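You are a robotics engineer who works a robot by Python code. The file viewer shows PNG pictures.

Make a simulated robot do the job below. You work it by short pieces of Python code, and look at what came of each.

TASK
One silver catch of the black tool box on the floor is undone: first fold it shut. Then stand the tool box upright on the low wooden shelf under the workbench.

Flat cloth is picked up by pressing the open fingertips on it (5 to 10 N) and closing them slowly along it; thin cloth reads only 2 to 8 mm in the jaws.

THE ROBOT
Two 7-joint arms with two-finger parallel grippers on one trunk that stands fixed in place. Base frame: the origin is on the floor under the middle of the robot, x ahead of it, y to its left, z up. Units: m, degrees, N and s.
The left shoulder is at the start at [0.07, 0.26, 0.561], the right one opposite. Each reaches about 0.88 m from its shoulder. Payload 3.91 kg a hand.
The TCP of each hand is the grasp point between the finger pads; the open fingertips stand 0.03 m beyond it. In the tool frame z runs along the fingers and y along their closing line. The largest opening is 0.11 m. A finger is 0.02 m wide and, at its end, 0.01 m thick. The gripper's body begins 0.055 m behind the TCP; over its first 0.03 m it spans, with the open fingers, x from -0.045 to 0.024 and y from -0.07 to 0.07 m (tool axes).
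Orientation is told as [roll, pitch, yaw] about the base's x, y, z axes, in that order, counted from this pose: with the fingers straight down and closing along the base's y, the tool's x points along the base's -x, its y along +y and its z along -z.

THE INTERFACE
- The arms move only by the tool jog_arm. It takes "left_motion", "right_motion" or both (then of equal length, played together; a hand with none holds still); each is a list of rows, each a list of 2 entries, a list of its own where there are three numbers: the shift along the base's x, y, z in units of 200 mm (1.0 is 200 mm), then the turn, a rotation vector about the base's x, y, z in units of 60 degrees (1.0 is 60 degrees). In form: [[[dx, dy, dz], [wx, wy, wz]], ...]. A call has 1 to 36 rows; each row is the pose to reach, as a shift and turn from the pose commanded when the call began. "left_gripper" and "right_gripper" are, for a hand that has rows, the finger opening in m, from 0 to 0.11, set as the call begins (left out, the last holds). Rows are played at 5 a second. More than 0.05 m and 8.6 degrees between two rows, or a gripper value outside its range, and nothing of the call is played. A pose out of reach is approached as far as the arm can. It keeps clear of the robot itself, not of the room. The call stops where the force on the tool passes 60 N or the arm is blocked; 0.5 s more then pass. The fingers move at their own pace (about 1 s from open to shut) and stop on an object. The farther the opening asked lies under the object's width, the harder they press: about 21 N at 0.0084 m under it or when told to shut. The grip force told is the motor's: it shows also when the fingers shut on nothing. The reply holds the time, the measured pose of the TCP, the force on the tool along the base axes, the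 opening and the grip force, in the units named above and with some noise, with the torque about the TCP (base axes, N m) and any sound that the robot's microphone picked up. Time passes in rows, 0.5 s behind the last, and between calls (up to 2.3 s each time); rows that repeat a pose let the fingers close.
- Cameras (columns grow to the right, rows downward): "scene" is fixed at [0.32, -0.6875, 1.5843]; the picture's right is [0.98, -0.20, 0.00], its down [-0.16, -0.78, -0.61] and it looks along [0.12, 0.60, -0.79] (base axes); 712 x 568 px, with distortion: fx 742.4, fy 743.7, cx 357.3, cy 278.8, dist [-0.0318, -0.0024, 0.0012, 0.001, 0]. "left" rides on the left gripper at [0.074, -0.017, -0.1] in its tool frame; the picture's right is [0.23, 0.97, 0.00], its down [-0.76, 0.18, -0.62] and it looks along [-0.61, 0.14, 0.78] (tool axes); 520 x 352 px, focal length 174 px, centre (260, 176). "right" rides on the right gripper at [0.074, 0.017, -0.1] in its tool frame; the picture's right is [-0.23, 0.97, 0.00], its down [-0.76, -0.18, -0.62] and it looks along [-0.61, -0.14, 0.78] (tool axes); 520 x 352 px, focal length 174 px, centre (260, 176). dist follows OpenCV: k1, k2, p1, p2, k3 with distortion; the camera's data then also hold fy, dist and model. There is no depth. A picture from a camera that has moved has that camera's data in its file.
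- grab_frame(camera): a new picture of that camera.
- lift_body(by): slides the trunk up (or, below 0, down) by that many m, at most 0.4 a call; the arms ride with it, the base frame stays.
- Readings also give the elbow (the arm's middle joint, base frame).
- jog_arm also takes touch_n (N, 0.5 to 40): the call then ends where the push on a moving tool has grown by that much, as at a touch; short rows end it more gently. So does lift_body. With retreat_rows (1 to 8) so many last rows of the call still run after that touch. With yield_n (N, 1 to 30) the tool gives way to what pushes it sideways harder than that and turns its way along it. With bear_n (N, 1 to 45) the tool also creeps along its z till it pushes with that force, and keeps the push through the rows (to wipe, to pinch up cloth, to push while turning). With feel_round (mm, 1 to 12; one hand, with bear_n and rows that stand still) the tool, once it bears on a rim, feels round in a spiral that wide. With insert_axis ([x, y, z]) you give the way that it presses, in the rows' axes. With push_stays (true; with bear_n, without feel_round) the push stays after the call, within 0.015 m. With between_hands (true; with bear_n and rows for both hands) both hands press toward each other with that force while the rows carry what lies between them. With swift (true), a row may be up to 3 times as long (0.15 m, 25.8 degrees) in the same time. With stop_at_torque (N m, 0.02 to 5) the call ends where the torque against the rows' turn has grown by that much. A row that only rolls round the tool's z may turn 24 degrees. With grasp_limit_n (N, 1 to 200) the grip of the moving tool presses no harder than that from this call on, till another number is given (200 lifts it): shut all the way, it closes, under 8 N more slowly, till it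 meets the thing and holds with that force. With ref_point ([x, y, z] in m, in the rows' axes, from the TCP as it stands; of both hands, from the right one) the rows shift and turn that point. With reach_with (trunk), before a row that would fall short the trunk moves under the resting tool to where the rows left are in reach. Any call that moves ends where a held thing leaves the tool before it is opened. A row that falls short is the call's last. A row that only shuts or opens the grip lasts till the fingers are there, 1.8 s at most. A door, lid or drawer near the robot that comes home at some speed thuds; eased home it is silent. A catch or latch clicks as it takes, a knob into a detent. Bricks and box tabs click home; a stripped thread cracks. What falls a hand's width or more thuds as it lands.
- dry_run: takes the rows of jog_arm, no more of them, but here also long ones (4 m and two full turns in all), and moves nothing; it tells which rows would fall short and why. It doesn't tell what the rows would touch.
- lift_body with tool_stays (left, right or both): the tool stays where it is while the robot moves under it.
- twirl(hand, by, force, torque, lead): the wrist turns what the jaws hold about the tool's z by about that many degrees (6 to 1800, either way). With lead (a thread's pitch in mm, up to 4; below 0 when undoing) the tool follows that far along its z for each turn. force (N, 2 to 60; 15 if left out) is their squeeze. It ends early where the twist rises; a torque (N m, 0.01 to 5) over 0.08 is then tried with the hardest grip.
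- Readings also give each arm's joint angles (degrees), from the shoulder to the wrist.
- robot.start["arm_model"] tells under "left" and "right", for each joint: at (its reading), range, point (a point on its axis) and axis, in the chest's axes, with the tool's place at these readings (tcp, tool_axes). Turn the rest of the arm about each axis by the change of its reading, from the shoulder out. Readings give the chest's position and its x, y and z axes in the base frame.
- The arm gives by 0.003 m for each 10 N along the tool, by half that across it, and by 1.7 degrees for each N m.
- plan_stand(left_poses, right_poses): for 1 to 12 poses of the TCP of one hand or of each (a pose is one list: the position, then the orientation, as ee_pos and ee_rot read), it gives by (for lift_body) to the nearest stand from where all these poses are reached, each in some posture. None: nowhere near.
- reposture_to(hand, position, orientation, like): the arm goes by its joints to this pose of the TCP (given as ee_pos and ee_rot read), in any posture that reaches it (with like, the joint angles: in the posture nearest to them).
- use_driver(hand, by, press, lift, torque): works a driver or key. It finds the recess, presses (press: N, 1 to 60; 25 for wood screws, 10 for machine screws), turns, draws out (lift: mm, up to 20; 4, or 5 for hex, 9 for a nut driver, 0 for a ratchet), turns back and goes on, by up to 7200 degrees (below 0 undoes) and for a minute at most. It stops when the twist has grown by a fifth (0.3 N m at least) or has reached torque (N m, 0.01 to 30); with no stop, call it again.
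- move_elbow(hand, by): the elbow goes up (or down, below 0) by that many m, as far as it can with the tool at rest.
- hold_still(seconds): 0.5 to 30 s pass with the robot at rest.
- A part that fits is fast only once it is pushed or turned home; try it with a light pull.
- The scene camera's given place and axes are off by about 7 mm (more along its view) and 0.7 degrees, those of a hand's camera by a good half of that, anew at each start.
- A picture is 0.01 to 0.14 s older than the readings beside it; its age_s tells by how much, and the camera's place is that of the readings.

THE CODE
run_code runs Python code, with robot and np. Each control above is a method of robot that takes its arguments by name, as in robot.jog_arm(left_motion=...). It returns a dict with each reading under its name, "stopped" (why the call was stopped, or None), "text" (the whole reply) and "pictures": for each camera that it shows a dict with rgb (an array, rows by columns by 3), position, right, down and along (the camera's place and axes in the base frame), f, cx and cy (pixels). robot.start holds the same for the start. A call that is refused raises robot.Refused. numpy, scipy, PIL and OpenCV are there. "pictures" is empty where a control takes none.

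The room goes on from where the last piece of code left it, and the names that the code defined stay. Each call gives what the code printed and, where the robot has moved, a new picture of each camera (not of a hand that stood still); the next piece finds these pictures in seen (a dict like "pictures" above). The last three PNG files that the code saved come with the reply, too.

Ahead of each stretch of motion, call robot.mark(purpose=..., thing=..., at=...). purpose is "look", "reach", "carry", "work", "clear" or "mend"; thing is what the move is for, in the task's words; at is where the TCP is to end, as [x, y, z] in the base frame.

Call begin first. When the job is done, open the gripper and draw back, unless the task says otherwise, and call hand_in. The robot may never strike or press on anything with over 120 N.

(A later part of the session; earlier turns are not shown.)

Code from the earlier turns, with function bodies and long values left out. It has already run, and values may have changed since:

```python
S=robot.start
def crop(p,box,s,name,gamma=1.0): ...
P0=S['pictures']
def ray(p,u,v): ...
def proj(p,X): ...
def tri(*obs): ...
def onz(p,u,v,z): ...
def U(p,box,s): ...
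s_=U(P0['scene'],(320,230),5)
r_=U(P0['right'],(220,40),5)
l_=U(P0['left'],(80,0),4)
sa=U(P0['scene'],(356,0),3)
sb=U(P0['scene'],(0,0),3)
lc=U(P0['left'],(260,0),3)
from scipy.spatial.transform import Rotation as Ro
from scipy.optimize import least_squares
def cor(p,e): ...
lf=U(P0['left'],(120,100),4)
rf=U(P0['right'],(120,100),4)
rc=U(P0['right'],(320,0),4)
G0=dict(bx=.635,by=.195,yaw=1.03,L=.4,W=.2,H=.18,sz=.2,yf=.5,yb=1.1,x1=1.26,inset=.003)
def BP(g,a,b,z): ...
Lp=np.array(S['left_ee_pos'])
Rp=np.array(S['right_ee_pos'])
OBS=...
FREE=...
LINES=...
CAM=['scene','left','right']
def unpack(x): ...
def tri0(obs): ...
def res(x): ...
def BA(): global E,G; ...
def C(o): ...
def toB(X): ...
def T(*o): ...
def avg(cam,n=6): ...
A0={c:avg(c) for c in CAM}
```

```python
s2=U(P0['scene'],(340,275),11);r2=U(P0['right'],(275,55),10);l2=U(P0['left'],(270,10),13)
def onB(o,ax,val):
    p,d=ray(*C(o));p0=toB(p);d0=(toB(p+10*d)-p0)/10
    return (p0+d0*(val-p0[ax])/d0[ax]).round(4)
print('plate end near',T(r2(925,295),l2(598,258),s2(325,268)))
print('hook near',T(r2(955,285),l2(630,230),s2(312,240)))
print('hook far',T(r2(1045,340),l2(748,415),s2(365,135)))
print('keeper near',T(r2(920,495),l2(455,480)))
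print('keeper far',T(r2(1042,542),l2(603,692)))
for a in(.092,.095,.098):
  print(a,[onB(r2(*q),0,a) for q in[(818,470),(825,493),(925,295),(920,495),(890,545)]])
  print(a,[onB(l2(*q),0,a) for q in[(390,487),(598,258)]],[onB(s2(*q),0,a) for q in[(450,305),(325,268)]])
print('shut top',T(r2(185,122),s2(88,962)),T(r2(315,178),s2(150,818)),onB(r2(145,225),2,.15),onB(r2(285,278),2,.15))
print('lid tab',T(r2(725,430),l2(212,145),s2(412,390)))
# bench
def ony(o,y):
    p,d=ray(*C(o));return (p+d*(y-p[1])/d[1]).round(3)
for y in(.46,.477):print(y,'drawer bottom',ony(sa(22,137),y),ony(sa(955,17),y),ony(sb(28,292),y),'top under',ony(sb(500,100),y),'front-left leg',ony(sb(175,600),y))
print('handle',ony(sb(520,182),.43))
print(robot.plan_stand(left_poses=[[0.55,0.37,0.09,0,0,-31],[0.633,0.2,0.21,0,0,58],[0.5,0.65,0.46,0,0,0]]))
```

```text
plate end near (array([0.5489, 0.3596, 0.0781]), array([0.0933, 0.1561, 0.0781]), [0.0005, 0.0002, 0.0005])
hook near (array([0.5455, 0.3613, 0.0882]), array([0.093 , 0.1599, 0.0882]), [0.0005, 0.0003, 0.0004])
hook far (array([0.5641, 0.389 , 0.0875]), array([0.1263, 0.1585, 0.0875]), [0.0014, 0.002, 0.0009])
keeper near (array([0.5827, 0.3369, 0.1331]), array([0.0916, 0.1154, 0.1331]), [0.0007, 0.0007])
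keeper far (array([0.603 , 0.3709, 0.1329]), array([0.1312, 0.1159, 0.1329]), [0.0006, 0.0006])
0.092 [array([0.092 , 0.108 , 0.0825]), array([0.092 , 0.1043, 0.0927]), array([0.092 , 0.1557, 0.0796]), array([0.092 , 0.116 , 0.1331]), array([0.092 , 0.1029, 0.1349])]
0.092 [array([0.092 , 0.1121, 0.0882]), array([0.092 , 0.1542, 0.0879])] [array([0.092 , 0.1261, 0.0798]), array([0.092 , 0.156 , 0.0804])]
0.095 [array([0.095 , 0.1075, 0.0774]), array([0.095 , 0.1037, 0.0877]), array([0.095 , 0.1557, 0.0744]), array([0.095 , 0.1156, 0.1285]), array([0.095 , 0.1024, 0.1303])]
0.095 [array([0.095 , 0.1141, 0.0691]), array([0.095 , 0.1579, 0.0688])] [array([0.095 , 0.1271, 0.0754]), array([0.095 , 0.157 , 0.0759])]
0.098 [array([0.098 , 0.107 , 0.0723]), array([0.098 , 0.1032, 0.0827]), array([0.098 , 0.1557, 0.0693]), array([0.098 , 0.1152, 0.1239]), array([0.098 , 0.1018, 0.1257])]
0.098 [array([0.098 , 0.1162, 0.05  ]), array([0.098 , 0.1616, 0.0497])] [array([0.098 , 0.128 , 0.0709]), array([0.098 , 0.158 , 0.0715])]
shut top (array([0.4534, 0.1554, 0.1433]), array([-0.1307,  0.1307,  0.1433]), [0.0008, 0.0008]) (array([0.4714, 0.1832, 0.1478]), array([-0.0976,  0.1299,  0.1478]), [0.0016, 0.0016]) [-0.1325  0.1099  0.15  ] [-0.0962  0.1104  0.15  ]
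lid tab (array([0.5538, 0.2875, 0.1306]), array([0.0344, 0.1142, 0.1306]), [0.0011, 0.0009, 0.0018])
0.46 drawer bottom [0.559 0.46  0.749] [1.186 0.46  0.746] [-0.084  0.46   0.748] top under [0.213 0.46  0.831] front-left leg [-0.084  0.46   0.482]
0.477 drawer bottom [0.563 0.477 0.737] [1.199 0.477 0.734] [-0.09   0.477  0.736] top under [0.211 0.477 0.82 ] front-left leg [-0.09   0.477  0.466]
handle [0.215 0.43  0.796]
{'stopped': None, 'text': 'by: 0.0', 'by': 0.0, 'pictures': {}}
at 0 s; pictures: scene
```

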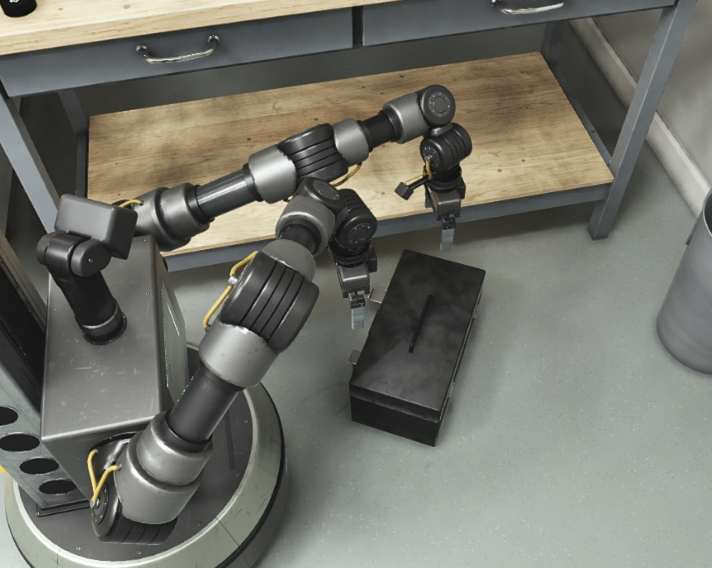

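```python
AM=S['arm_model']
def FK(q,h='left',chest=np.array([.001,0,.56])):
    m=AM[h];R=np.eye(3);t=np.zeros(3);pts=[];ax=[]
    for i in range(7):
        p=np.array(m['point'][i]);a=np.array(m['axis'][i]);a=a/np.linalg.norm(a)
        pts.append(R@p+t+chest);ax.append(R@a)
        Ri=Ro.from_rotvec(a*np.radians(q[i]-m['at'][i])).as_matrix()
        t=t+R@(p-Ri@p);R=R@Ri
    return R@np.array(m['tcp'])+t+chest,R@np.array(m['tool_axes']).T,np.array(pts),np.array(ax)
RT0=np.diag([-1.,1,-1])
def RofE(e): return Ro.from_euler('xyz',e,degrees=True)
def lean(yaw,az,tilt):
    # hand yawed, then leaned so that the wrist lies toward azimuth az
    a=np.radians(az);return Ro.from_rotvec(np.radians(tilt)*np.array([-np.sin(a),np.cos(a),0]))*Ro.from_euler('z',yaw,degrees=True)
cur=dict(p=np.array(S['left_ee_pos']),R=RofE(S['left_ee_rot']))
def rows(poses,c=None):
    c=c or cur
    return [[((np.array(p)-c['p'])/.2).tolist(),(np.degrees((R*c['R'].inv()).as_rotvec())/60).tolist()] for p,R in poses]
for z in(0,.1,.2,.3):print(z,onz(*C((P0['scene'],288,480)),z),onz(*C((P0['scene'],280,440)),z),onz(*C((P0['scene'],253,440)),z),onz(*C((P0['scene'],20,490)),z))
for az,tilt in[(180,45),(180,60),(195,55),(170,50)]:
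    R=lean(az-90,az,tilt);z=R.apply([0,0,-1]);tip=BP(G,.11,.16,.05)
    d=robot.dry_run(left_motion=rows([(tip-.03*z+[-.03,0,.2],R),(tip-.03*z,R)]))
    print(az,tilt,d)
```

```text
0 [ 0.2777 -0.0301  0.    ] [0.2742 0.0689 0.    ] [0.2131 0.082  0.    ] [-0.3146  0.0703  0.    ]
0.1 [ 0.2803 -0.0716  0.1   ] [0.277  0.0212 0.1   ] [0.2197 0.0334 0.1   ] [-0.2747  0.0225  0.1   ]
0.2 [ 0.2828 -0.1131  0.2   ] [ 0.2797 -0.0266  0.2   ] [ 0.2263 -0.0151  0.2   ] [-0.2348 -0.0253  0.2   ]
0.3 [ 0.2854 -0.1546  0.3   ] [ 0.2825 -0.0743  0.3   ] [ 0.2329 -0.0637  0.3   ] [-0.195  -0.0732  0.3   ]
180 45 {'stopped': None, 'text': 'every row is in reach', 'every row is in reach': '', 'pictures': {}}
180 60 {'stopped': None, 'text': 'left hand would fall short: row 1, 2 (row 1: joint 3, 5 at its end (1 is at the shoulder); short by 0.031 m and 11.0 degrees; another posture of the arm reaches the last pose; with reach_with the robot looks for a place from which the rows are in reach)', 'left hand would fall short': 'row 1, 2 (row 1: joint 3, 5 at its end (1 is at the shoulder); short by 0.031 m and 11.0 degrees; another posture of the arm reaches the last pose; with reach_with the robot looks for a place from which the rows are in reach)', 'pictures': {}}
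195 55 {'stopped': None, 'text': 'left hand would fall short: row 1, 2 (row 1: the arm would meet the other arm; short by 0.013 m and 6.0 degrees; another posture of the arm reaches the last pose; with reach_with the robot looks for a place from which the rows are in reach)', 'left hand would fall short': 'row 1, 2 (row 1: the arm would meet the other arm; short by 0.013 m and 6.0 degrees; another posture of the arm reaches the last pose; with reach_with the robot looks for a place from which the rows are in reach)', 'pictures': {}}
170 50 {'stopped': None, 'text': 'every row is in reach', 'every row is in reach': '', 'pictures': {}}
at 0 s; pictures: scene
```

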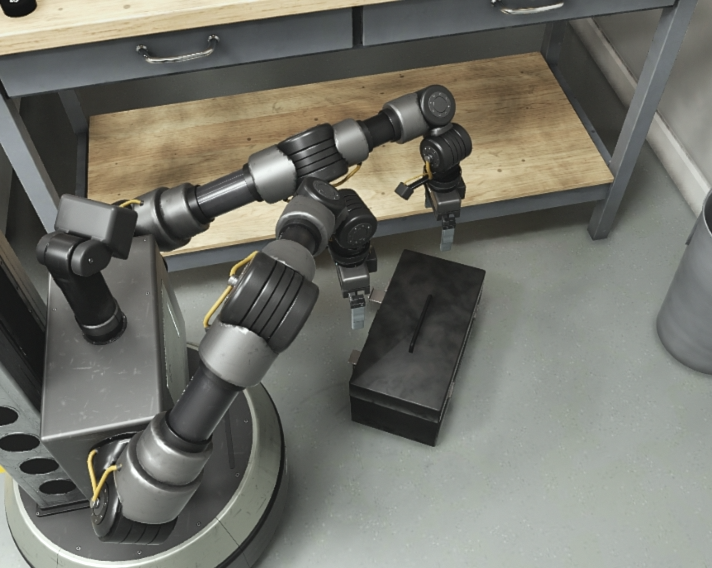

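```python
LIM=np.array(AM['left']['range'])
def step(q,p,R,chest=np.array([.001,0,.56]),n=30,k=0.0):
    q=np.array(q,float);Rt=R.as_matrix()@RT0
    for i in range(n):
        t,M,pts,ax=FK(q,chest=chest)
        e=np.r_[p-t,Ro.from_matrix(Rt@M.T).as_rotvec()*.3]
        J=np.vstack([np.cross(ax,t-pts).T,ax.T*.3])
        m=np.minimum(q-LIM[:,0],LIM[:,1]-q);W=np.diag(np.clip(m/15,.05,1))
        dq=W@J.T@np.linalg.solve(J@W@J.T+1e-5*np.eye(6),e)
        dq=dq/max(1,np.abs(dq).max()/.2)
        q=np.clip(q+np.degrees(dq),LIM[:,0],LIM[:,1])
        if np.linalg.norm(e)<2e-4:break
    return q,np.linalg.norm(e)
BOXES={'shelf':([-.14,.477,.17],[1.25,1.02,.245]),'drawer':([-.14,.46,.735],[1.25,1.02,.87]),'top':([-.2,.43,.83],[1.3,1.05,.89]),'pull1':([.13,.42,.785],[.31,.47,.81]),'pull2':([.8,.42,.785],[1.0,.47,.81])}
def clear(q,chest=np.array([.001,0,.56])):
    t,M,pts,ax=FK(q,chest=chest);sp=[]
    for nm,a,b,r in[('upper',pts[1],pts[3],.06),('fore',pts[3],pts[4],.05),('wr',pts[4],pts[5],.048),('hand',pts[5],t-M[:,2]*.085,.045),('body',t+M@[-.01,-.05,-.07],t+M@[-.01,.05,-.07],.036),('cam',t+M@[.08,-.017,-.108],t+M@[.08,-.017,-.108],.02)]:
        sp+=[(nm,a+(b-a)*s,r) for s in np.linspace(0,1,8)]
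    return min((round(float(np.linalg.norm(np.maximum(0,np.maximum(np.array(lo)-c,c-np.array(hi))))-r),3),nm,k) for k,(lo,hi) in BOXES.items() for nm,c,r in sp)
from scipy.spatial.transform import Slerp
def follow(q,keys,chest=np.array([.001,0,.56]),show=True):
    for p,R in keys:
        t,M,_,_=FK(q,chest=chest);R0=Ro.from_matrix(M@RT0);sl=Slerp([0,1],Ro.concatenate([R0,R]));cl=[];em=0
        for s in np.linspace(0,1,16)[1:]:
            q,e=step(q,t+(np.array(p)-t)*s,sl(s),chest);cl.append(clear(q,chest));em=max(e,em)
        pts=FK(q,chest=chest)[2]
        if show:print('  ',np.round(p,3),q.round(0),'err %.3f'%em,'elb',pts[3].round(2),'j5',pts[4].round(2),'j6',pts[5].round(2),min(cl))
    return q
def family(p,R,chest=np.array([.001,0,.56]),N=60):
    rg=np.random.default_rng(0);out=[]
    for i in range(N):
        q,e=step(rg.uniform(LIM[:,0],LIM[:,1])*.8,np.array(p),R,chest,80)
        if e<1e-3:out.append(q)
    out.sort(key=lambda q:q[2]);last=-999
    for q in out:
        if q[2]-last>15:last=q[2];pts=FK(q,chest=chest)[2];print('    f',q.round(0),pts[3].round(2),pts[4].round(2),clear(q,chest))
q0=np.array(S['left_joint angles'])
for yaw,az,tilt in[(90,180,45),(0,180,45),(90,180,55),(0,180,55),(20,200,55),(110,200,55)]:
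    R=lean(yaw,az,tilt);z=R.apply([0,0,-1]);tip=BP(G,.11,.16,.05);print(yaw,az,tilt)
    ks=[(tip-.03*z+[-.03,0,.2],R),(tip-.03*z+[-.03,0,0],R),(tip-.03*z+[.03,-.02,.08],R)]
    follow(q0,ks);print(robot.dry_run(left_motion=rows(ks))['text'][:140])
    if yaw>60:family(*ks[1])
```

```text
90 180 45
   [0.503 0.376 0.271] [ 100.   -6.  127.  129.   83.  -51. -132.] err 0.000 elb [0.45 0.25 0.61] j5 [0.37 0.42 0.47] j6 [0.37 0.38 0.41] (0.064, 'body', 'shelf')
   [0.503 0.376 0.071] [ 76. -11. 137. 102.  37. -68. -83.] err 0.000 elb [0.43 0.21 0.45] j5 [0.4  0.37 0.28] j6 [0.37 0.38 0.21] (0.053, 'wr', 'shelf')
   [0.563 0.356 0.151] [ 88. -16. 135. 106.  41. -58. -82.] err 0.000 elb [0.44 0.18 0.52] j5 [0.45 0.35 0.36] j6 [0.43 0.36 0.29] (0.054, 'wr', 'shelf')
every row is in reach
    f [  74.   48. -147.  103.   24.  -47. -163.] [0.32 0.53 0.46] [0.34 0.43 0.25] (-0.003, 'fore', 'shelf')
    f [  64.   55. -129.  103.   19.  -46. -172.] [0.28 0.55 0.44] [0.34 0.43 0.25] (-0.008, 'fore', 'shelf')
    f [ 35.  59. -85. 104.   8. -44. 172.] [0.2  0.57 0.38] [0.32 0.43 0.24] (-0.018, 'fore', 'shelf')
    f [ 17.  56. -58. 104.   1. -43. 162.] [0.15 0.56 0.34] [0.32 0.43 0.23] (-0.027, 'fore', 'shelf')
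    f [ -4.  35. -13. 103. -16. -45. 138.] [0.08 0.47 0.25] [0.3  0.42 0.22] (-0.057, 'upper', 'shelf')
    f [ -6.  14.  12. 103. -29. -49. 116.] [0.07 0.36 0.19] [0.3 0.4 0.2] (0.025, 'fore', 'shelf')
    f [  2.  -7.  37. 102. -39. -56.  92.] [0.11 0.24 0.18] [0.29 0.38 0.19] (0.049, 'fore', 'shelf')
    f [ 11. -18.  56. 102. -42. -62.  72.] [0.16 0.17 0.2 ] [0.3  0.35 0.19] (0.053, 'wr', 'shelf')
    f [ 66. -23. 122. 103.  20. -72. -49.] [0.39 0.14 0.4 ] [0.39 0.33 0.26] (0.053, 'wr', 'shelf')
    f [ 78.  -7. 142. 102.  39. -67. -90.] [0.44 0.23 0.46] [0.4  0.38 0.28] (0.053, 'wr', 'shelf')
0 180 45
   [0.503 0.376 0.271] [  98.   -8.  124.  129.   84.  -53. -172.] err 0.243 elb [0.45 0.23 0.6 ] j5 [0.37 0.41 0.47] j6 [0.37 0.38 0.4 ] (0.04, 'body', 'shelf')
   [0.503 0.376 0.071] [  70.  -18.  128.  103.   29.  -71. -154.] err 0.024 elb [0.41 0.16 0.42] j5 [0.4  0.34 0.27] j6 [0.37 0.38 0.21] (0.011, 'body', 'shelf')
   [0.563 0.356 0.151] [  81.  -23.  122.  106.   43.  -61. -161.] err 0.000 elb [0.42 0.14 0.49] j5 [0.45 0.33 0.36] j6 [0.43 0.36 0.29] (0.024, 'body', 'shelf')
left hand would fall short: row 1, 2, 3 (row 1: the arm would meet the other arm; short by 0.233 m and 38.0 degrees; another posture of the 
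90 180 55
   [0.5   0.376 0.267] [ 103.   19.  147.  131.   84.  -57. -171.] err 0.062 elb [0.42 0.4  0.62] j5 [0.31 0.46 0.42] j6 [0.33 0.4  0.38] (0.021, 'body', 'shelf')
   [0.5   0.376 0.067] [  74.   -0.  147.   99.   53.  -77. -111.] err 0.053 elb [0.43 0.27 0.43] j5 [0.37 0.4  0.24] j6 [0.34 0.38 0.18] (-0.002, 'body', 'shelf')
   [0.56  0.356 0.147] [ 89.  -6. 147. 106.  40. -70. -97.] err 0.000 elb [0.45 0.24 0.52] j5 [0.42 0.37 0.33] j6 [0.4  0.36 0.26] (0.027, 'fore', 'shelf')
left hand would fall short: row 1, 2 (row 1: joint 3, 5 at its end (1 is at the shoulder); short by 0.012 m and 4.0 degrees; another posture
    f [  56.   52. -130.  100.   45.  -45.  172.] [0.27 0.55 0.4 ] [0.29 0.43 0.2 ] (-0.03, 'fore', 'shelf')
    f [  43.   56. -109.  100.   38.  -41.  164.] [0.22 0.56 0.38] [0.29 0.43 0.2 ] (-0.035, 'fore', 'shelf')
    f [ 32.  57. -92. 101.  33. -39. 159.] [0.19 0.56 0.36] [0.28 0.42 0.2 ] (-0.034, 'fore', 'shelf')
    f [ 17.  55. -70. 101.  26. -37. 151.] [0.15 0.55 0.33] [0.28 0.42 0.19] (-0.041, 'fore', 'shelf')
    f [  8.  52. -54. 101.  20. -36. 146.] [0.12 0.54 0.31] [0.28 0.41 0.19] (-0.041, 'fore', 'shelf')
    f [ -9.  33. -15. 102.  -0. -33. 126.] [0.05 0.46 0.24] [0.27 0.4  0.18] (-0.043, 'upper', 'shelf')
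    f [ -9.   8.  17. 101. -23. -36. 104.] [0.04 0.32 0.19] [0.27 0.39 0.18] (0.04, 'fore', 'shelf')
    f [ -1.  -8.  39. 100. -38. -41.  88.] [0.09 0.23 0.18] [0.27 0.37 0.17] (0.053, 'fore', 'shelf')
    f [  9. -18.  60.  99. -49. -48.  75.] [0.14 0.17 0.2 ] [0.27 0.36 0.16] (0.053, 'wr', 'shelf')
    f [ 49. -23. 124.  97. -64. -70.  30.] [0.33 0.14 0.31] [0.3  0.31 0.16] (0.053, 'wr', 'shelf')
    f [ 73.  -8. 144. 101.  27. -80. -80.] [0.42 0.22 0.43] [0.38 0.36 0.25] (0.053, 'wr', 'shelf')
0 180 55
   [0.5   0.376 0.267] [ 100.   25.  147.  130.   84.  -66. -172.] err 0.466 elb [0.41 0.44 0.6 ] j5 [0.28 0.48 0.4 ] j6 [0.31 0.42 0.36] (-0.024, 'body', 'shelf')
   [0.5   0.376 0.067] [  73.   -8.  144.  101.   29.  -80. -172.] err 0.074 elb [0.43 0.23 0.43] j5 [0.38 0.37 0.25] j6 [0.34 0.38 0.18] (-0.036, 'body', 'shelf')
   [0.56  0.356 0.147] [  85.  -13.  140.  106.   34.  -72. -172.] err 0.000 elb [0.44 0.19 0.51] j5 [0.43 0.35 0.33] j6 [0.4  0.36 0.26] (0.027, 'body', 'shelf')
left hand would fall short: row 1, 2, 3 (row 1: the arm would meet the other arm; short by 0.243 m and 47.0 degrees; another posture of the 
20 200 55
   [0.501 0.367 0.267] [  98.  -23.  147.  132.  -24.  -69. -105.] err 0.059 elb [0.43 0.13 0.59] j5 [0.37 0.28 0.41] j6 [0.35 0.35 0.39] (0.057, 'body', 'shelf')
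   [0.501 0.367 0.067] [ 66. -23. 147. 100. -48. -55. -84.] err 0.030 elb [0.38 0.13 0.39] j5 [0.34 0.25 0.2 ] j6 [0.36 0.32 0.18] (-0.0, 'body', 'shelf')
   [0.561 0.347 0.147] [  83.  -23.  147.  107.  -29.  -54. -102.] err 0.055 elb [0.42 0.13 0.49] j5 [0.41 0.26 0.3 ] j6 [0.41 0.33 0.26] (0.023, 'body', 'shelf')
left hand would fall short: row 1, 2, 3 (row 1: the arm would meet the other arm; short by 0.26 m and 54.0 degrees; another posture of the a
110 200 55
   [0.501 0.367 0.267] [ 98. -23. 147. 132. -24. -69. -15.] err 0.059 elb [0.43 0.13 0.59] j5 [0.37 0.28 0.41] j6 [0.35 0.35 0.39] (0.059, 'body', 'shelf')
   [0.501 0.367 0.067] [ 66. -23. 147. 100. -48. -55.   6.] err 0.030 elb [0.38 0.13 0.39] j5 [0.34 0.25 0.2 ] j6 [0.36 0.32 0.18] (0.033, 'body', 'shelf')
   [0.561 0.347 0.147] [ 83. -23. 147. 107. -29. -54. -12.] err 0.055 elb [0.42 0.13 0.49] j5 [0.41 0.26 0.3 ] j6 [0.41 0.33 0.26] (0.052, 'body', 'shelf')
left hand would fall short: row 1, 2, 3 (row 1: the arm would meet the other arm; short by 0.038 m and 17.0 degrees; another posture of the 
    f [  67.   39. -147.  101.   42.  -73. -160.] [0.34 0.49 0.42] [0.33 0.38 0.21] (0.022, 'fore', 'shelf')
    f [  51.   46. -122.  100.   52.  -67.  172.] [0.28 0.51 0.37] [0.3  0.37 0.19] (-0.001, 'fore', 'shelf')
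    f [  38.   48. -104.  100.   53.  -63.  159.] [0.24 0.52 0.34] [0.29 0.36 0.18] (-0.015, 'fore', 'shelf')
    f [ 19.  45. -73. 100.  49. -56. 142.] [0.17 0.51 0.29] [0.28 0.34 0.17] (-0.031, 'fore', 'shelf')
    f [  9.  41. -57. 101.  45. -53. 133.] [0.14 0.49 0.26] [0.28 0.33 0.17] (-0.041, 'upper', 'shelf')
    f [ -1.  31. -36. 101.  38. -48. 120.] [0.09 0.44 0.23] [0.28 0.32 0.17] (-0.025, 'upper', 'shelf')
    f [ -8.  13. -10. 102.  25. -42. 102.] [0.05 0.34 0.19] [0.28 0.3  0.17] (0.074, 'upper', 'shelf')
    f [ -5. -10.  19. 103.   6. -39.  80.] [0.07 0.2  0.18] [0.29 0.28 0.17] (0.076, 'body', 'shelf')
    f [  1. -21.  35. 103.  -4. -39.  68.] [0.1  0.14 0.2 ] [0.29 0.27 0.17] (0.076, 'body', 'shelf')
at 0 s; pictures: scene
```

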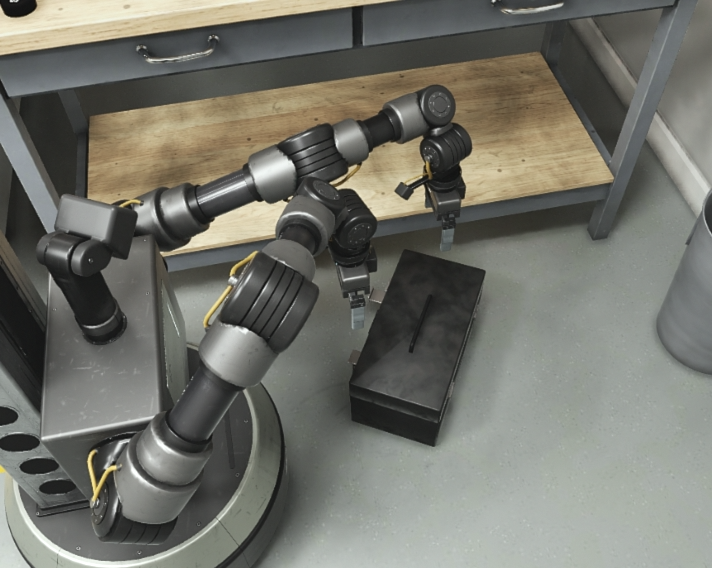

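```python
R=lean(80,178,48);z=R.apply([0,0,-1]);tip=BP(G,.11,.16,.05)
qc=follow(q0,[(tip-.03*z+[-.0,-.02,.2],lean(60,178,33)),(tip-.03*z+[-.03,0,0],R),(tip-.03*z+[.03,-.02,.08],R)])
hb=BP(G,0,0,.203)
def opt(rel,tilt,yaw2,xy,fam=False,chest=np.array([.001,0,.56])):
    R1=lean(58.5,58.5+rel,tilt);R2=lean(yaw2,yaw2+rel,tilt);ym=58.5+(yaw2-58.5)*.4;Rm=lean(ym,ym+rel,tilt)
    z1=R1.apply([0,0,-1]);z2=R2.apply([0,0,-1]);pe=np.array([*xy,.448])-.015*z2
    print('opt',rel,tilt,yaw2,xy)
    follow(qc,[(hb-.1*z1,R1),(hb-.015*z1,R1),(hb-.015*z1+[0,.03,.28],Rm),(pe+[0,0,.025],R2),(pe,R2),(pe-.08*z2,R2)],chest)
    if fam:family(pe+[0,0,.025],R2,chest)
opt(90,40,180,(.45,.63),True);opt(90,45,160,(.5,.68));opt(90,45,180,(.3,.65))
opt(180,45,58.5,(.55,.73),True);opt(180,45,45,(.6,.72));opt(180,50,10,(.65,.65))
opt(-90,35,0,(.5,.63))
```

```text
e', 'drawer')
   [0.45  0.62  0.459] [134.  -0. 134. 110.  -3.  13. -30.] err 0.000 elb [0.36 0.28 0.81] j5 [0.44 0.44 0.66] j6 [0.45 0.5  0.61] (0.006, 'fore', 'drawer')
   [0.45  0.569 0.521] [141.  -9. 135. 113.  -3.  21. -30.] err 0.000 elb [0.32 0.22 0.84] j5 [0.43 0.39 0.71] j6 [0.45 0.45 0.67] (0.014, 'wr', 'drawer')
    f [-30. 147.   1. 105. -66.   6. -50.] [0.26 0.47 0.82] [0.44 0.44 0.69] (-0.06, 'upper', 'drawer')
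    f [ 87.  -5.  56. 103.  84.  -1.  -8.] [0.45 0.25 0.56] [0.45 0.45 0.69] (-0.003, 'fore', 'drawer')
    f [100. -11.  76. 106.  63.   7. -12.] [0.44 0.22 0.63] [0.44 0.45 0.69] (-0.001, 'fore', 'drawer')
    f [117. -11. 101. 108.  35.  13. -20.] [0.41 0.22 0.72] [0.43 0.45 0.68] (0.003, 'fore', 'drawer')
    f [143.   6. 146. 109. -19.  15. -37.] [0.32 0.32 0.84] [0.43 0.44 0.68] (-0.001, 'fore', 'drawer')
opt 90 45 160 (0.5, 0.68)
   [0.573 0.235 0.274] [ 105.  -17.  135.  113.   76.  -38. -132.] err 0.000 elb [0.43 0.17 0.63] j5 [0.46 0.34 0.48] j6 [0.46 0.31 0.41] (0.07, 'body', 'shelf')
   [0.624 0.204 0.214] [  98.  -20.  138.   97.   59.  -41. -111.] err 0.000 elb [0.43 0.15 0.59] j5 [0.51 0.29 0.42] j6 [0.51 0.27 0.35] (0.159, 'body', 'shelf')
   [0.624 0.234 0.494] [143. -23. 147. 116.  27. -12. -64.] err 0.098 elb [0.3  0.13 0.83] j5 [0.44 0.27 0.7 ] j6 [0.48 0.28 0.64] (0.145, 'fore', 'drawer')
   [0.496 0.67  0.484] [135.   5. 131. 104.   3.   2. -50.] err 0.000 elb [0.35 0.32 0.81] j5 [0.43 0.49 0.67] j6 [0.45 0.54 0.62] (-0.02, 'fore', 'drawer')
   [0.496 0.67  0.459] [132.   6. 132. 104.   3.  -1. -48.] err 0.000 elb [0.36 0.32 0.79] j5 [0.43 0.49 0.65] j6 [0.45 0.54 0.59] (-0.019, 'fore', 'drawer')
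   [0.477 0.617 0.515] [140.  -2. 132. 113.   3.   2. -49.] err 0.000 elb [0.33 0.27 0.84] j5 [0.41 0.44 0.7 ] j6 [0.43 0.49 0.65] (-0.011, 'fore', 'drawer')
opt 90 45 180 (0.3, 0.65)
   [0.573 0.235 0.274] [ 105.  -17.  135.  113.   76.  -38. -132.] err 0.000 elb [0.43 0.17 0.63] j5 [0.46 0.34 0.48] j6 [0.46 0.31 0.41] (0.07, 'body', 'shelf')
   [0.624 0.204 0.214] [  98.  -20.  138.   97.   59.  -41. -111.] err 0.000 elb [0.43 0.15 0.59] j5 [0.51 0.29 0.42] j6 [0.51 0.27 0.35] (0.159, 'body', 'shelf')
   [0.624 0.234 0.494] [144. -23. 147. 116.  21.  -8. -54.] err 0.134 elb [0.3  0.13 0.83] j5 [0.44 0.27 0.7 ] j6 [0.48 0.29 0.64] (0.14, 'body', 'drawer')
   [0.3   0.639 0.484] [144.   3. 124. 132.  -4. -10. -43.] err 0.000 elb [0.31 0.3  0.86] j5 [0.31 0.46 0.68] j6 [0.3  0.51 0.62] (-0.01, 'fore', 'drawer')
   [0.3   0.639 0.459] [141.   5. 125. 133.  -4. -14. -41.] err 0.000 elb [0.32 0.32 0.84] j5 [0.31 0.46 0.65] j6 [0.3  0.51 0.59] (-0.009, 'fore', 'drawer')
   [0.3   0.583 0.515] [149.  -8. 126. 138.  -4.  -4. -40.] err 0.000 elb [0.28 0.23 0.87] j5 [0.3  0.4  0.71] j6 [0.3  0.45 0.65] (0.001, 'fore', 'drawer')
opt 180 45 58.5 (0.55, 0.73)
   [0.596 0.138 0.274] [116. -23. 147. 114.  -8.  15. -72.] err 0.432 elb [0.4  0.13 0.69] j5 [0.47 0.27 0.52] j6 [0.48 0.32 0.47] (0.058, 'body', 'shelf')
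   [0.628 0.189 0.214] [103. -23. 147.  96. -14.  14. -84.] err 0.307 elb [0.42 0.13 0.62] j5 [0.52 0.24 0.44] j6 [0.55 0.3  0.39] (0.07, 'body', 'shelf')
   [0.628 0.219 0.494] [ 139.  -23.  147.  103.    4.   28. -101.] err 0.231 elb [0.33 0.13 0.81] j5 [0.49 0.25 0.7 ] j6 [0.54 0.29 0.66] (0.083, 'body', 'shelf')
   [0.544 0.721 0.484] [ 133.   15.  131.   89.    9.    3. -152.] err 0.000 elb [0.35 0.38 0.79] j5 [0.44 0.56 0.67] j6 [0.47 0.61 0.62] (-0.047, 'fore', 'drawer')
   [0.544 0.721 0.459] [ 131.   16.  133.   90.    8.    1. -151.] err 0.000 elb [0.36 0.39 0.78] j5 [0.45 0.56 0.65] j6 [0.47 0.61 0.59] (-0.048, 'fore', 'drawer')
   [0.515 0.673 0.515] [ 140.    8.  130.  101.    9.    1. -153.] err 0.000 elb [0.33 0.34 0.83] j5 [0.41 0.51 0.7 ] j6 [0.44 0.56 0.65] (-0.05, 'fore', 'drawer')
    f [ 130.   67. -125.   79.  -77.  -27.  153.] [0.21 0.6  0.66] [0.45 0.59 0.69] (-0.004, 'fore', 'drawer')
    f [ 118.   69. -104.   78.  -83.  -33.  150.] [0.22 0.6  0.63] [0.45 0.6  0.69] (-0.005, 'fore', 'drawer')
    f [  58.   55.  -29.   77.   84. -113.  -31.] [0.28 0.56 0.46] [0.49 0.57 0.55] (0.069, 'wr', 'drawer')
    f [  50.   51.  -11.   84.   59. -107.  -15.] [0.28 0.55 0.43] [0.47 0.57 0.55] (0.069, 'wr', 'drawer')
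    f [-32. 131.   6.  85. -51.  -8. 170.] [0.23 0.54 0.76] [0.45 0.57 0.68] (-0.06, 'upper', 'drawer')
    f [-36. 122.  25.  83. -64. -16. 162.] [0.22 0.58 0.71] [0.45 0.58 0.69] (-0.039, 'upper', 'drawer')
    f [  61.   33.   41.   77.  -84. -113.   75.] [0.35 0.49 0.43] [0.42 0.65 0.58] (0.069, 'wr', 'drawer')
    f [  91.    9.   65.   80.   73.  -23. -111.] [0.44 0.34 0.58] [0.48 0.56 0.68] (0.009, 'fore', 'drawer')
    f [ 102.    6.   83.   84.   59.  -12. -121.] [0.44 0.33 0.64] [0.46 0.56 0.68] (0.007, 'fore', 'drawer')
    f [ 115.    6.  102.   87.   41.   -4. -132.] [0.41 0.33 0.71] [0.45 0.56 0.68] (-0.005, 'fore', 'drawer')
    f [ 137.   19.  139.   89.   -0.    4. -158.] [0.33 0.4  0.8 ] [0.44 0.56 0.67] (-0.05, 'fore', 'drawer')
opt 180 45 45 (0.6, 0.72)
   [0.596 0.138 0.274] [116. -23. 147. 114.  -8.  15. -72.] err 0.432 elb [0.4  0.13 0.69] j5 [0.47 0.27 0.52] j6 [0.48 0.32 0.47] (0.058, 'body', 'shelf')
   [0.628 0.189 0.214] [103. -23. 147.  96. -14.  14. -84.] err 0.307 elb [0.42 0.13 0.62] j5 [0.52 0.24 0.44] j6 [0.55 0.3  0.39] (0.07, 'body', 'shelf')
   [0.628 0.219 0.494] [ 140.  -23.  147.  106.    5.   22. -105.] err 0.232 elb [0.32 0.13 0.81] j5 [0.48 0.26 0.7 ] j6 [0.53 0.3  0.66] (0.082, 'body', 'shelf')
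   [0.592 0.712 0.484] [ 132.   18.  133.   82.   17.    4. -162.] err 0.000 elb [0.35 0.4  0.78] j5 [0.46 0.58 0.67] j6 [0.5  0.62 0.62] (-0.047, 'fore', 'drawer')
   [0.592 0.712 0.459] [ 129.   19.  134.   83.   16.    1. -161.] err 0.000 elb [0.36 0.4  0.77] j5 [0.46 0.58 0.65] j6 [0.5  0.62 0.59] (-0.046, 'fore', 'drawer')
   [0.552 0.672 0.515] [ 139.   12.  130.   96.   18.    0. -164.] err 0.000 elb [0.32 0.36 0.82] j5 [0.42 0.54 0.7 ] j6 [0.46 0.58 0.65] (-0.05, 'fore', 'drawer')
opt 180 50 10 (0.65, 0.65)
   [0.593 0.133 0.267] [114. -23. 147. 117. -14.  19. -66.] err 0.489 elb [0.4  0.13 0.68] j5 [0.46 0.27 0.5 ] j6 [0.47 0.33 0.46] (0.048, 'body', 'shelf')
   [0.627 0.189 0.213] [102. -23. 147.  98. -21.  15. -82.] err 0.340 elb [0.42 0.13 0.61] j5 [0.51 0.25 0.42] j6 [0.53 0.31 0.38] (0.065, 'body', 'shelf')
   [0.627 0.219 0.493] [ 142.  -23.  147.  116.    4.    3. -114.] err 0.258 elb [0.31 0.13 0.82] j5 [0.44 0.27 0.69] j6 [0.48 0.31 0.64] (0.078, 'body', 'shelf')
   [0.639 0.648 0.483] [ 117.   16.  109.   74.   64.  -17. -172.] err 0.000 elb [0.39 0.39 0.72] j5 [0.45 0.61 0.67] j6 [0.5  0.62 0.6 ] (-0.031, 'fore', 'drawer')
   [0.639 0.648 0.458] [ 114.   16.  109.   75.   64.  -20. -172.] err 0.000 elb [0.4  0.39 0.7 ] j5 [0.46 0.61 0.65] j6 [0.5  0.62 0.58] (-0.016, 'fore', 'drawer')
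   [0.578 0.637 0.509] [ 112.   12.   89.   85.   84.  -28. -172.] err 0.028 elb [0.41 0.37 0.7 ] j5 [0.41 0.61 0.7 ] j6 [0.43 0.62 0.63] (-0.018, 'fore', 'drawer')
opt -90 35 0 (0.5, 0.63)
   [0.682 0.168 0.285] [  83.  -12.  147.    4.   -2.  112. -114.] err 0.154 elb [0.44 0.2  0.49] j5 [0.66 0.14 0.47] j6 [0.74 0.13 0.46] (0.076, 'body', 'shelf')
   [0.64  0.194 0.215] [  75.  -10.  147.    2.   -1.  108. -113.] err 0.102 elb [0.43 0.21 0.44] j5 [0.65 0.16 0.39] j6 [0.72 0.15 0.37] (0.206, 'upper', 'drawer')
   [0.64  0.224 0.495] [ 116.  -23.  147.   46.  -34.   98. -172.] err 0.093 elb [0.4  0.13 0.69] j5 [0.64 0.13 0.67] j6 [0.7  0.17 0.68] (0.188, 'body', 'drawer')
   [0.5   0.621 0.485] [  92.   -2.   60.   87.   84.    3. -172.] err 0.042 elb [0.45 0.27 0.59] j5 [0.5  0.47 0.7 ] j6 [0.5  0.51 0.64] (-0.02, 'fore', 'drawer')
   [0.5   0.621 0.46 ] [  88.   -3.   60.   89.   84.    0. -172.] err 0.020 elb [0.45 0.27 0.57] j5 [0.5  0.47 0.68] j6 [0.5  0.51 0.62] (-0.018, 'fore', 'drawer')
   [0.5   0.576 0.526] [  97.   -9.   60.   91.   84.   11. -172.] err 0.035 elb [0.44 0.23 0.62] j5 [0.49 0.42 0.74] j6 [0.5  0.47 0.68] (-0.025, 'fore', 'drawer')
at 0 s; pictures: none, as the robot has not moved
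```

```python
from scipy.interpolate import CubicSpline,PchipInterpolator
def RB(tau,psi=0,yaw=None):
    return Ro.from_euler('z',G['yaw'] if yaw is None else np.radians(yaw))*Ro.from_euler('x',-tau,degrees=True)*Ro.from_euler('y',-psi,degrees=True)
def smooth(keys,c=None,dp=.04,da=7.5,nmin=3,n=None):
    c=c or cur
    P=np.array([c['p']]+[k[0] for k in keys]);W=np.array([[0,0,0]]+[(k[1]*c['R'].inv()).as_rotvec() for k in keys])
    d=np.maximum(np.linalg.norm(np.diff(P,axis=0),axis=1)/dp,np.degrees(np.linalg.norm(np.diff(W,axis=0),axis=1))/da)
    t=np.r_[0,np.cumsum(d)];f=PchipInterpolator(t/t[-1],np.hstack([P,W]))
    N=n or max(nmin,int(t[-1]))
    while 1:
        v=np.minimum(1,np.minimum(np.arange(N)+.7,np.arange(N)[::-1]+.5)/3);s=np.r_[0,np.cumsum(v)]/v.sum();X=f(np.clip(s,0,1));D=np.diff(X,axis=0)
        if n or (np.linalg.norm(D[:,:3],axis=1).max()<=dp*1.1 and np.degrees(np.linalg.norm(D[:,3:],axis=1)).max()<=da*1.1):break
        N+=1
    return [(x[:3],Ro.from_rotvec(x[3:])*c['R']) for x in X[1:]]
def sim(q,path,chest=np.array([.001,0,.56]),ev=3):
    for i,(p,R) in enumerate(path):
        q,e=step(q,p,R,chest)
        if i%ev==0 or i==len(path)-1:print(i,p.round(3),q.round(0),'%.3f'%e,FK(q,chest=chest)[2][3].round(2),clear(q,chest))
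    return q
Rc=RB(46,20);zc=Rc.apply([0,0,-1]);print(zc,Rc.as_euler('xyz',degrees=True))
pre=BP(G,.105,.195,.095)-.03*zc
path=smooth([(np.array([.55,.35,.28]),lean(52,172,27)),(pre,Rc)])
curR=dict(p=Rp.copy(),R=RofE(S['right_ee_rot']))
pathR=smooth([(Rp+[-.03,-.2,0],curR['R'])],curR,n=11);pathR+=[pathR[-1]]*(len(path)-11)
qq=sim(q0,path)
print(len(path),robot.dry_run(left_motion=rows(path),right_motion=rows(pathR,curR))['text'])
```

```text
[ 0.75501345 -0.0620653  -0.65276534] [-47.77780917 -13.74417596  73.13395257]
0 [0.665 0.263 0.46 ] [ 116.   -9.  129.   47.   84.   41. -119.] 0.000 [0.42 0.22 0.71] (0.106, 'fore', 'drawer')
3 [0.627 0.291 0.417] [ 112.  -21.  108.   77.   82.   15. -123.] 0.000 [0.41 0.15 0.69] (0.108, 'fore', 'drawer')
6 [0.584 0.323 0.35 ] [ 111.  -23.  115.  102.   69.   -2. -128.] 0.000 [0.41 0.14 0.68] (0.126, 'fore', 'drawer')
9 [0.546 0.353 0.271] [ 101.  -19.  116.  114.   70.  -28. -130.] 0.000 [0.43 0.16 0.61] (0.072, 'body', 'shelf')
12 [0.514 0.38  0.172] [  86.   -8.  126.  112.   75.  -56. -139.] 0.000 [0.45 0.23 0.52] (0.027, 'body', 'shelf')
15 [0.499 0.392 0.115] [  77.    0.  135.  104.   80.  -68. -148.] 0.000 [0.43 0.28 0.45] (0.008, 'wr', 'shelf')
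16 every row is in reach
at 0 s; pictures: scene
```

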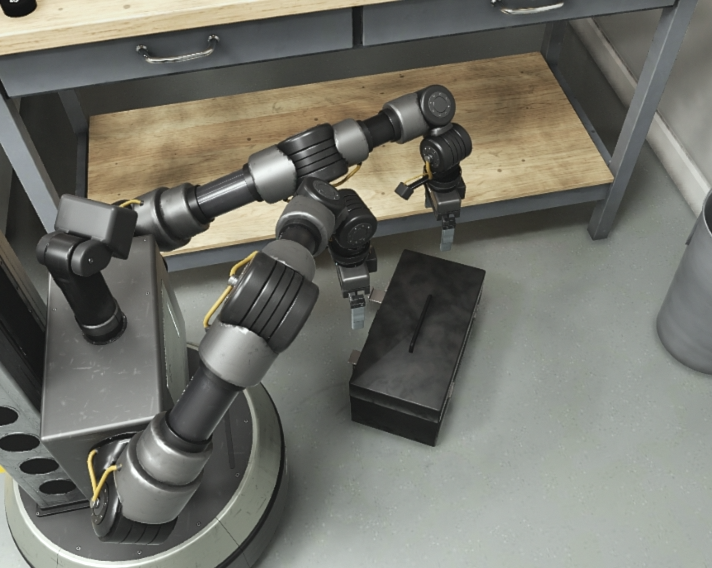

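```python
for tau,psi in[(44,27),(42,26),(45,30)]:
    Rc=RB(tau,psi);zc=Rc.apply([0,0,-1]);print(tau,psi,zc)
    pre=BP(G,.105,.19,.10)-.03*zc
    path=smooth([(np.array([.55,.335,.28]),lean(55,176,27)),(pre,Rc)])
    qq=sim(q0,path,ev=4)
    ext=[(BP(G,.11,.18,.055)-.03*zc,Rc),(BP(G,.11,.16,.05)-.03*zc,Rc),(BP(G,.11,.165,.085)-.03*zc,Rc),(BP(G,.11,.125,.13)-.03*zc,Rc)]
    sim(qq,ext,ev=1)
    pathR=smooth([(Rp+[-.03,-.2,0],curR['R'])],curR,n=11);pathR+=[pathR[-1]]*(len(path)+4-11)
    print(len(path),robot.dry_run(left_motion=rows(path+ext),right_motion=rows(pathR,curR))['text'])
```

```text
44 27 [ 0.76498873  0.06318787 -0.64093646]
0 [0.666 0.262 0.46 ] [ 116.   -9.  129.   47.   84.   41. -119.] 0.000 [0.42 0.22 0.71] (0.106, 'fore', 'drawer')
4 [0.613 0.29  0.4  ] [ 114.  -23.  115.   86.   75.   14. -123.] 0.000 [0.4  0.14 0.7 ] (0.116, 'fore', 'drawer')
8 [0.56  0.326 0.304] [ 110.  -22.  124.  112.   60.  -16. -125.] 0.000 [0.41 0.14 0.67] (0.118, 'body', 'shelf')
12 [0.517 0.368 0.177] [  88.  -16.  128.  116.   59.  -59. -122.] 0.000 [0.44 0.18 0.53] (0.045, 'body', 'shelf')
15 [0.503 0.385 0.119] [  81.  -10.  139.  110.   40.  -74. -111.] 0.000 [0.44 0.21 0.48] (0.042, 'body', 'shelf')
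0 [0.514 0.384 0.074] [ 78.  -8. 147. 102.  17. -71. -96.] 0.000 [0.43 0.22 0.46] (0.056, 'hand', 'shelf')
1 [0.531 0.374 0.069] [ 77. -11. 147.  99.   8. -68. -85.] 0.000 [0.43 0.2  0.45] (0.067, 'hand', 'shelf')
2 [0.527 0.377 0.104] [ 82. -12. 144. 105.  20. -70. -95.] 0.000 [0.44 0.2  0.48] (0.056, 'body', 'shelf')
3 [0.561 0.356 0.149] [ 89. -15. 144. 108.  21. -64. -94.] 0.000 [0.44 0.18 0.53] (0.062, 'body', 'shelf')
16 every row is in reach
42 26 [ 0.74187425  0.0590472  -0.66793414]
0 [0.665 0.262 0.46 ] [ 116.   -9.  129.   47.   84.   41. -119.] 0.000 [0.42 0.22 0.71] (0.106, 'fore', 'drawer')
4 [0.613 0.289 0.4  ] [ 115.  -23.  115.   87.   74.   14. -123.] 0.000 [0.4  0.14 0.7 ] (0.116, 'fore', 'drawer')
8 [0.561 0.326 0.304] [ 110.  -22.  124.  112.   60.  -16. -125.] 0.000 [0.41 0.14 0.67] (0.118, 'body', 'shelf')
12 [0.518 0.368 0.178] [  88.  -16.  127.  116.   59.  -57. -122.] 0.000 [0.44 0.18 0.53] (0.044, 'body', 'shelf')
15 [0.504 0.386 0.12 ] [  81.  -12.  136.  110.   41.  -72. -110.] 0.000 [0.44 0.2  0.48] (0.039, 'body', 'shelf')
0 [0.515 0.385 0.075] [  79.   -7.  147.  102.   23.  -68. -103.] 0.000 [0.44 0.23 0.47] (0.055, 'hand', 'shelf')
1 [0.532 0.374 0.07 ] [ 79. -10. 147.  99.  15. -65. -93.] 0.000 [0.43 0.21 0.46] (0.066, 'hand', 'shelf')
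2 [0.528 0.377 0.105] [  84.   -9.  145.  105.   26.  -67. -104.] 0.000 [0.44 0.22 0.49] (0.054, 'body', 'shelf')
3 [0.562 0.356 0.15 ] [  91.  -13.  146.  107.   24.  -61. -101.] 0.000 [0.44 0.19 0.54] (0.061, 'body', 'shelf')
16 every row is in reach
45 30 [ 0.78345262  0.10583947 -0.61237244]
0 [0.666 0.262 0.46 ] [ 116.   -9.  130.   46.   84.   42. -119.] 0.000 [0.42 0.22 0.71] (0.105, 'fore', 'drawer')
4 [0.613 0.29  0.4  ] [ 112.  -23.  112.   85.   78.   13. -122.] 0.000 [0.41 0.14 0.69] (0.114, 'fore', 'drawer')
8 [0.56  0.327 0.303] [ 110.  -22.  123.  112.   61.  -16. -125.] 0.000 [0.42 0.14 0.67] (0.117, 'body', 'shelf')
12 [0.517 0.367 0.177] [  87.  -18.  128.  116.   55.  -62. -117.] 0.000 [0.44 0.17 0.52] (0.047, 'body', 'shelf')
15 [0.503 0.384 0.118] [ 82. -13. 147. 111.   4. -76. -81.] 0.001 [0.44 0.19 0.48] (0.046, 'body', 'shelf')
0 [0.514 0.383 0.073] [ 73. -16. 147. 102. -18. -71. -59.] 0.000 [0.42 0.18 0.43] (0.064, 'hand', 'shelf')
1 [0.531 0.373 0.068] [ 73. -16. 147.  99. -16. -68. -60.] 0.000 [0.42 0.17 0.43] (0.075, 'hand', 'shelf')
2 [0.527 0.375 0.103] [ 78. -17. 146. 106.  -9. -71. -65.] 0.000 [0.42 0.16 0.46] (0.062, 'body', 'shelf')
3 [0.561 0.354 0.148] [ 85. -21. 143. 108.   2. -65. -72.] 0.000 [0.43 0.14 0.51] (0.067, 'body', 'shelf')
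16 every row is in reach
at 0 s; pictures: scene
```

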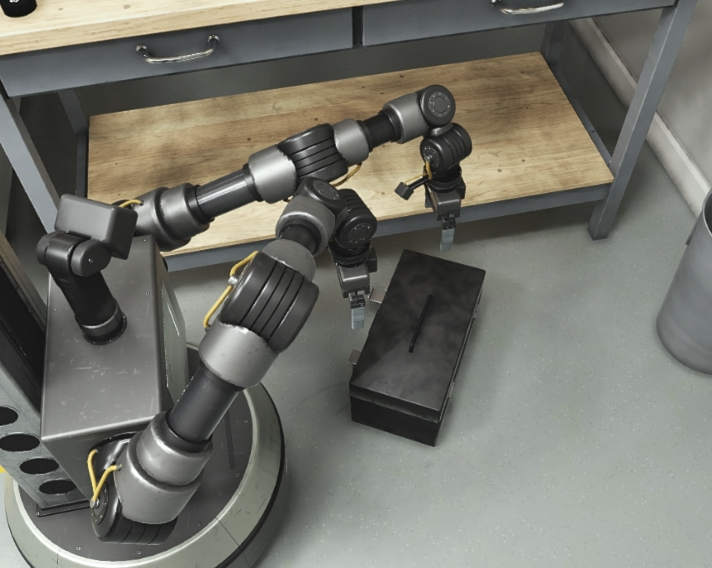

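```python
Rc=RB(44,27);zc=Rc.apply([0,0,-1])
def go(path,**kw):
    global last
    last=robot.jog_arm(left_motion=rows(path),**kw)
    cur['p'],cur['R']=path[-1]
    if last['stopped'] or np.linalg.norm(cur['p']-last['left_ee_pos'])>.02:
        cur['p']=np.array(last['left_ee_pos']);cur['R']=RofE(last['left_ee_rot']);print('RESYNC')
    print(last['text']);print('cmd',path[-1][0].round(4),path[-1][1].as_euler('xyz',degrees=True).round(1))
    return last
path=smooth([(np.array([.56,.326,.305]),lean(49,176,23)),(np.array([.525,.36,.21]),RB(35,19))])
pathR=smooth([(Rp+[-.03,-.2,0],curR['R'])],curR,n=9);pathR+=[pathR[-1]]*(len(path)-9)
d=robot.dry_run(left_motion=rows(path),right_motion=rows(pathR,curR))['text'];print(d)
assert d.startswith('every')
robot.mark(purpose='reach',thing='undone silver catch of the tool box',at=[.53,.374,.07])
go(path,right_motion=rows(pathR,curR),left_gripper=0.0)
curR['p']=pathR[-1][0]
```

```text
every row is in reach
clock: 3.5
left_ee_pos: [0.523, 0.3601, 0.2095]
left_ee_rot: [-36.7, -15.3, 69.7]
left_wrist_force: [0.1, -0.5, -0.4]
left_moment: [0.02, 0.0, 0.01]
left_finger_gap: 0.0
left_finger_force: 15.4
left_joint angles: [99.0, -10.1, 136.5, 118.4, 55.8, -49.7, -130.7]
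left_elbow: [0.4445, 0.2157, 0.5943]
right_ee_pos: [0.4188, -0.124, 0.523]
right_ee_rot: [-0.1, 0.0, 0.0]
right_wrist_force: [0.7, 0.0, -1.5]
right_moment: [-0.02, 0.01, -0.01]
right_finger_gap: 0.1101
right_finger_force: 0.0
right_joint angles: [147.4, 14.7, -123.8, 118.3, -49.0, 41.3, -168.0]
right_elbow: [0.285, -0.3331, 0.8631]
left joints allow a turn about the tool's z of: [50.0, -300.0]
right joints allow a turn about the tool's z of: [340.0, 0.0]
trunk travel left (down, up): [-0.071, 0.869]
chest position: [0.0011, -0.0006, 0.5597]
chest axes: [[1.0, 0.0, -0.0001], [0.0, 1.0, -0.0001], [0.0001, 0.0001, 1.0]]
cmd [0.525 0.36  0.21 ] [-36.5 -15.5  69.6]
at 4 s; pictures: scene, right, left
```

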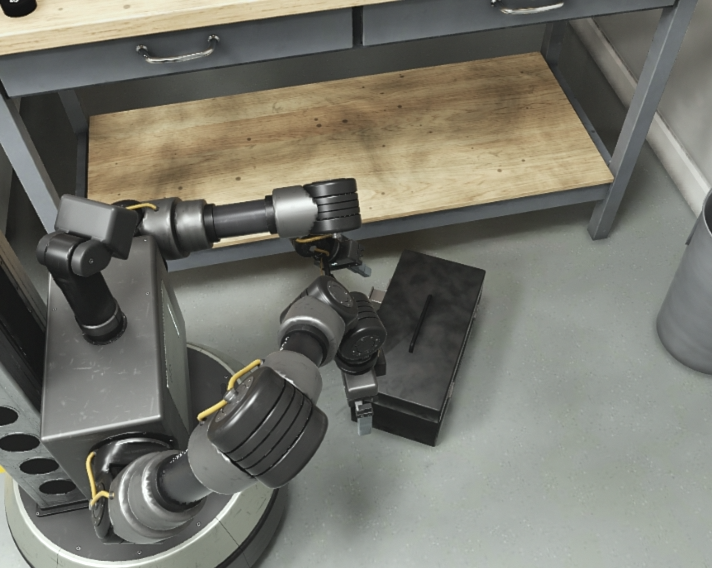

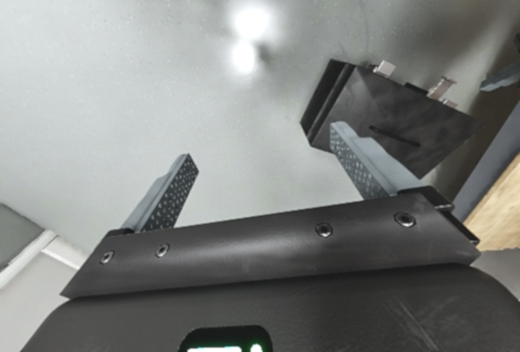

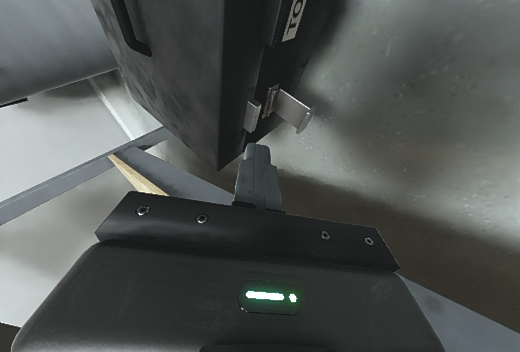

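```python
A1={c:avg(c) for c in CAM}
crop(A1['left'],(230,70,330,170),10,'a.png',0.7)
crop(A1['left'],(80,0,280,200),5,'b.png',0.5)
crop(A1['right'],(290,45,490,185),6,'c.png',0.7)
print(toB(A1['left']['position']))
```

```text
[-0.0198  0.2041  0.2782]
at 4 s; pictures: a.png, b.png, c.png
```

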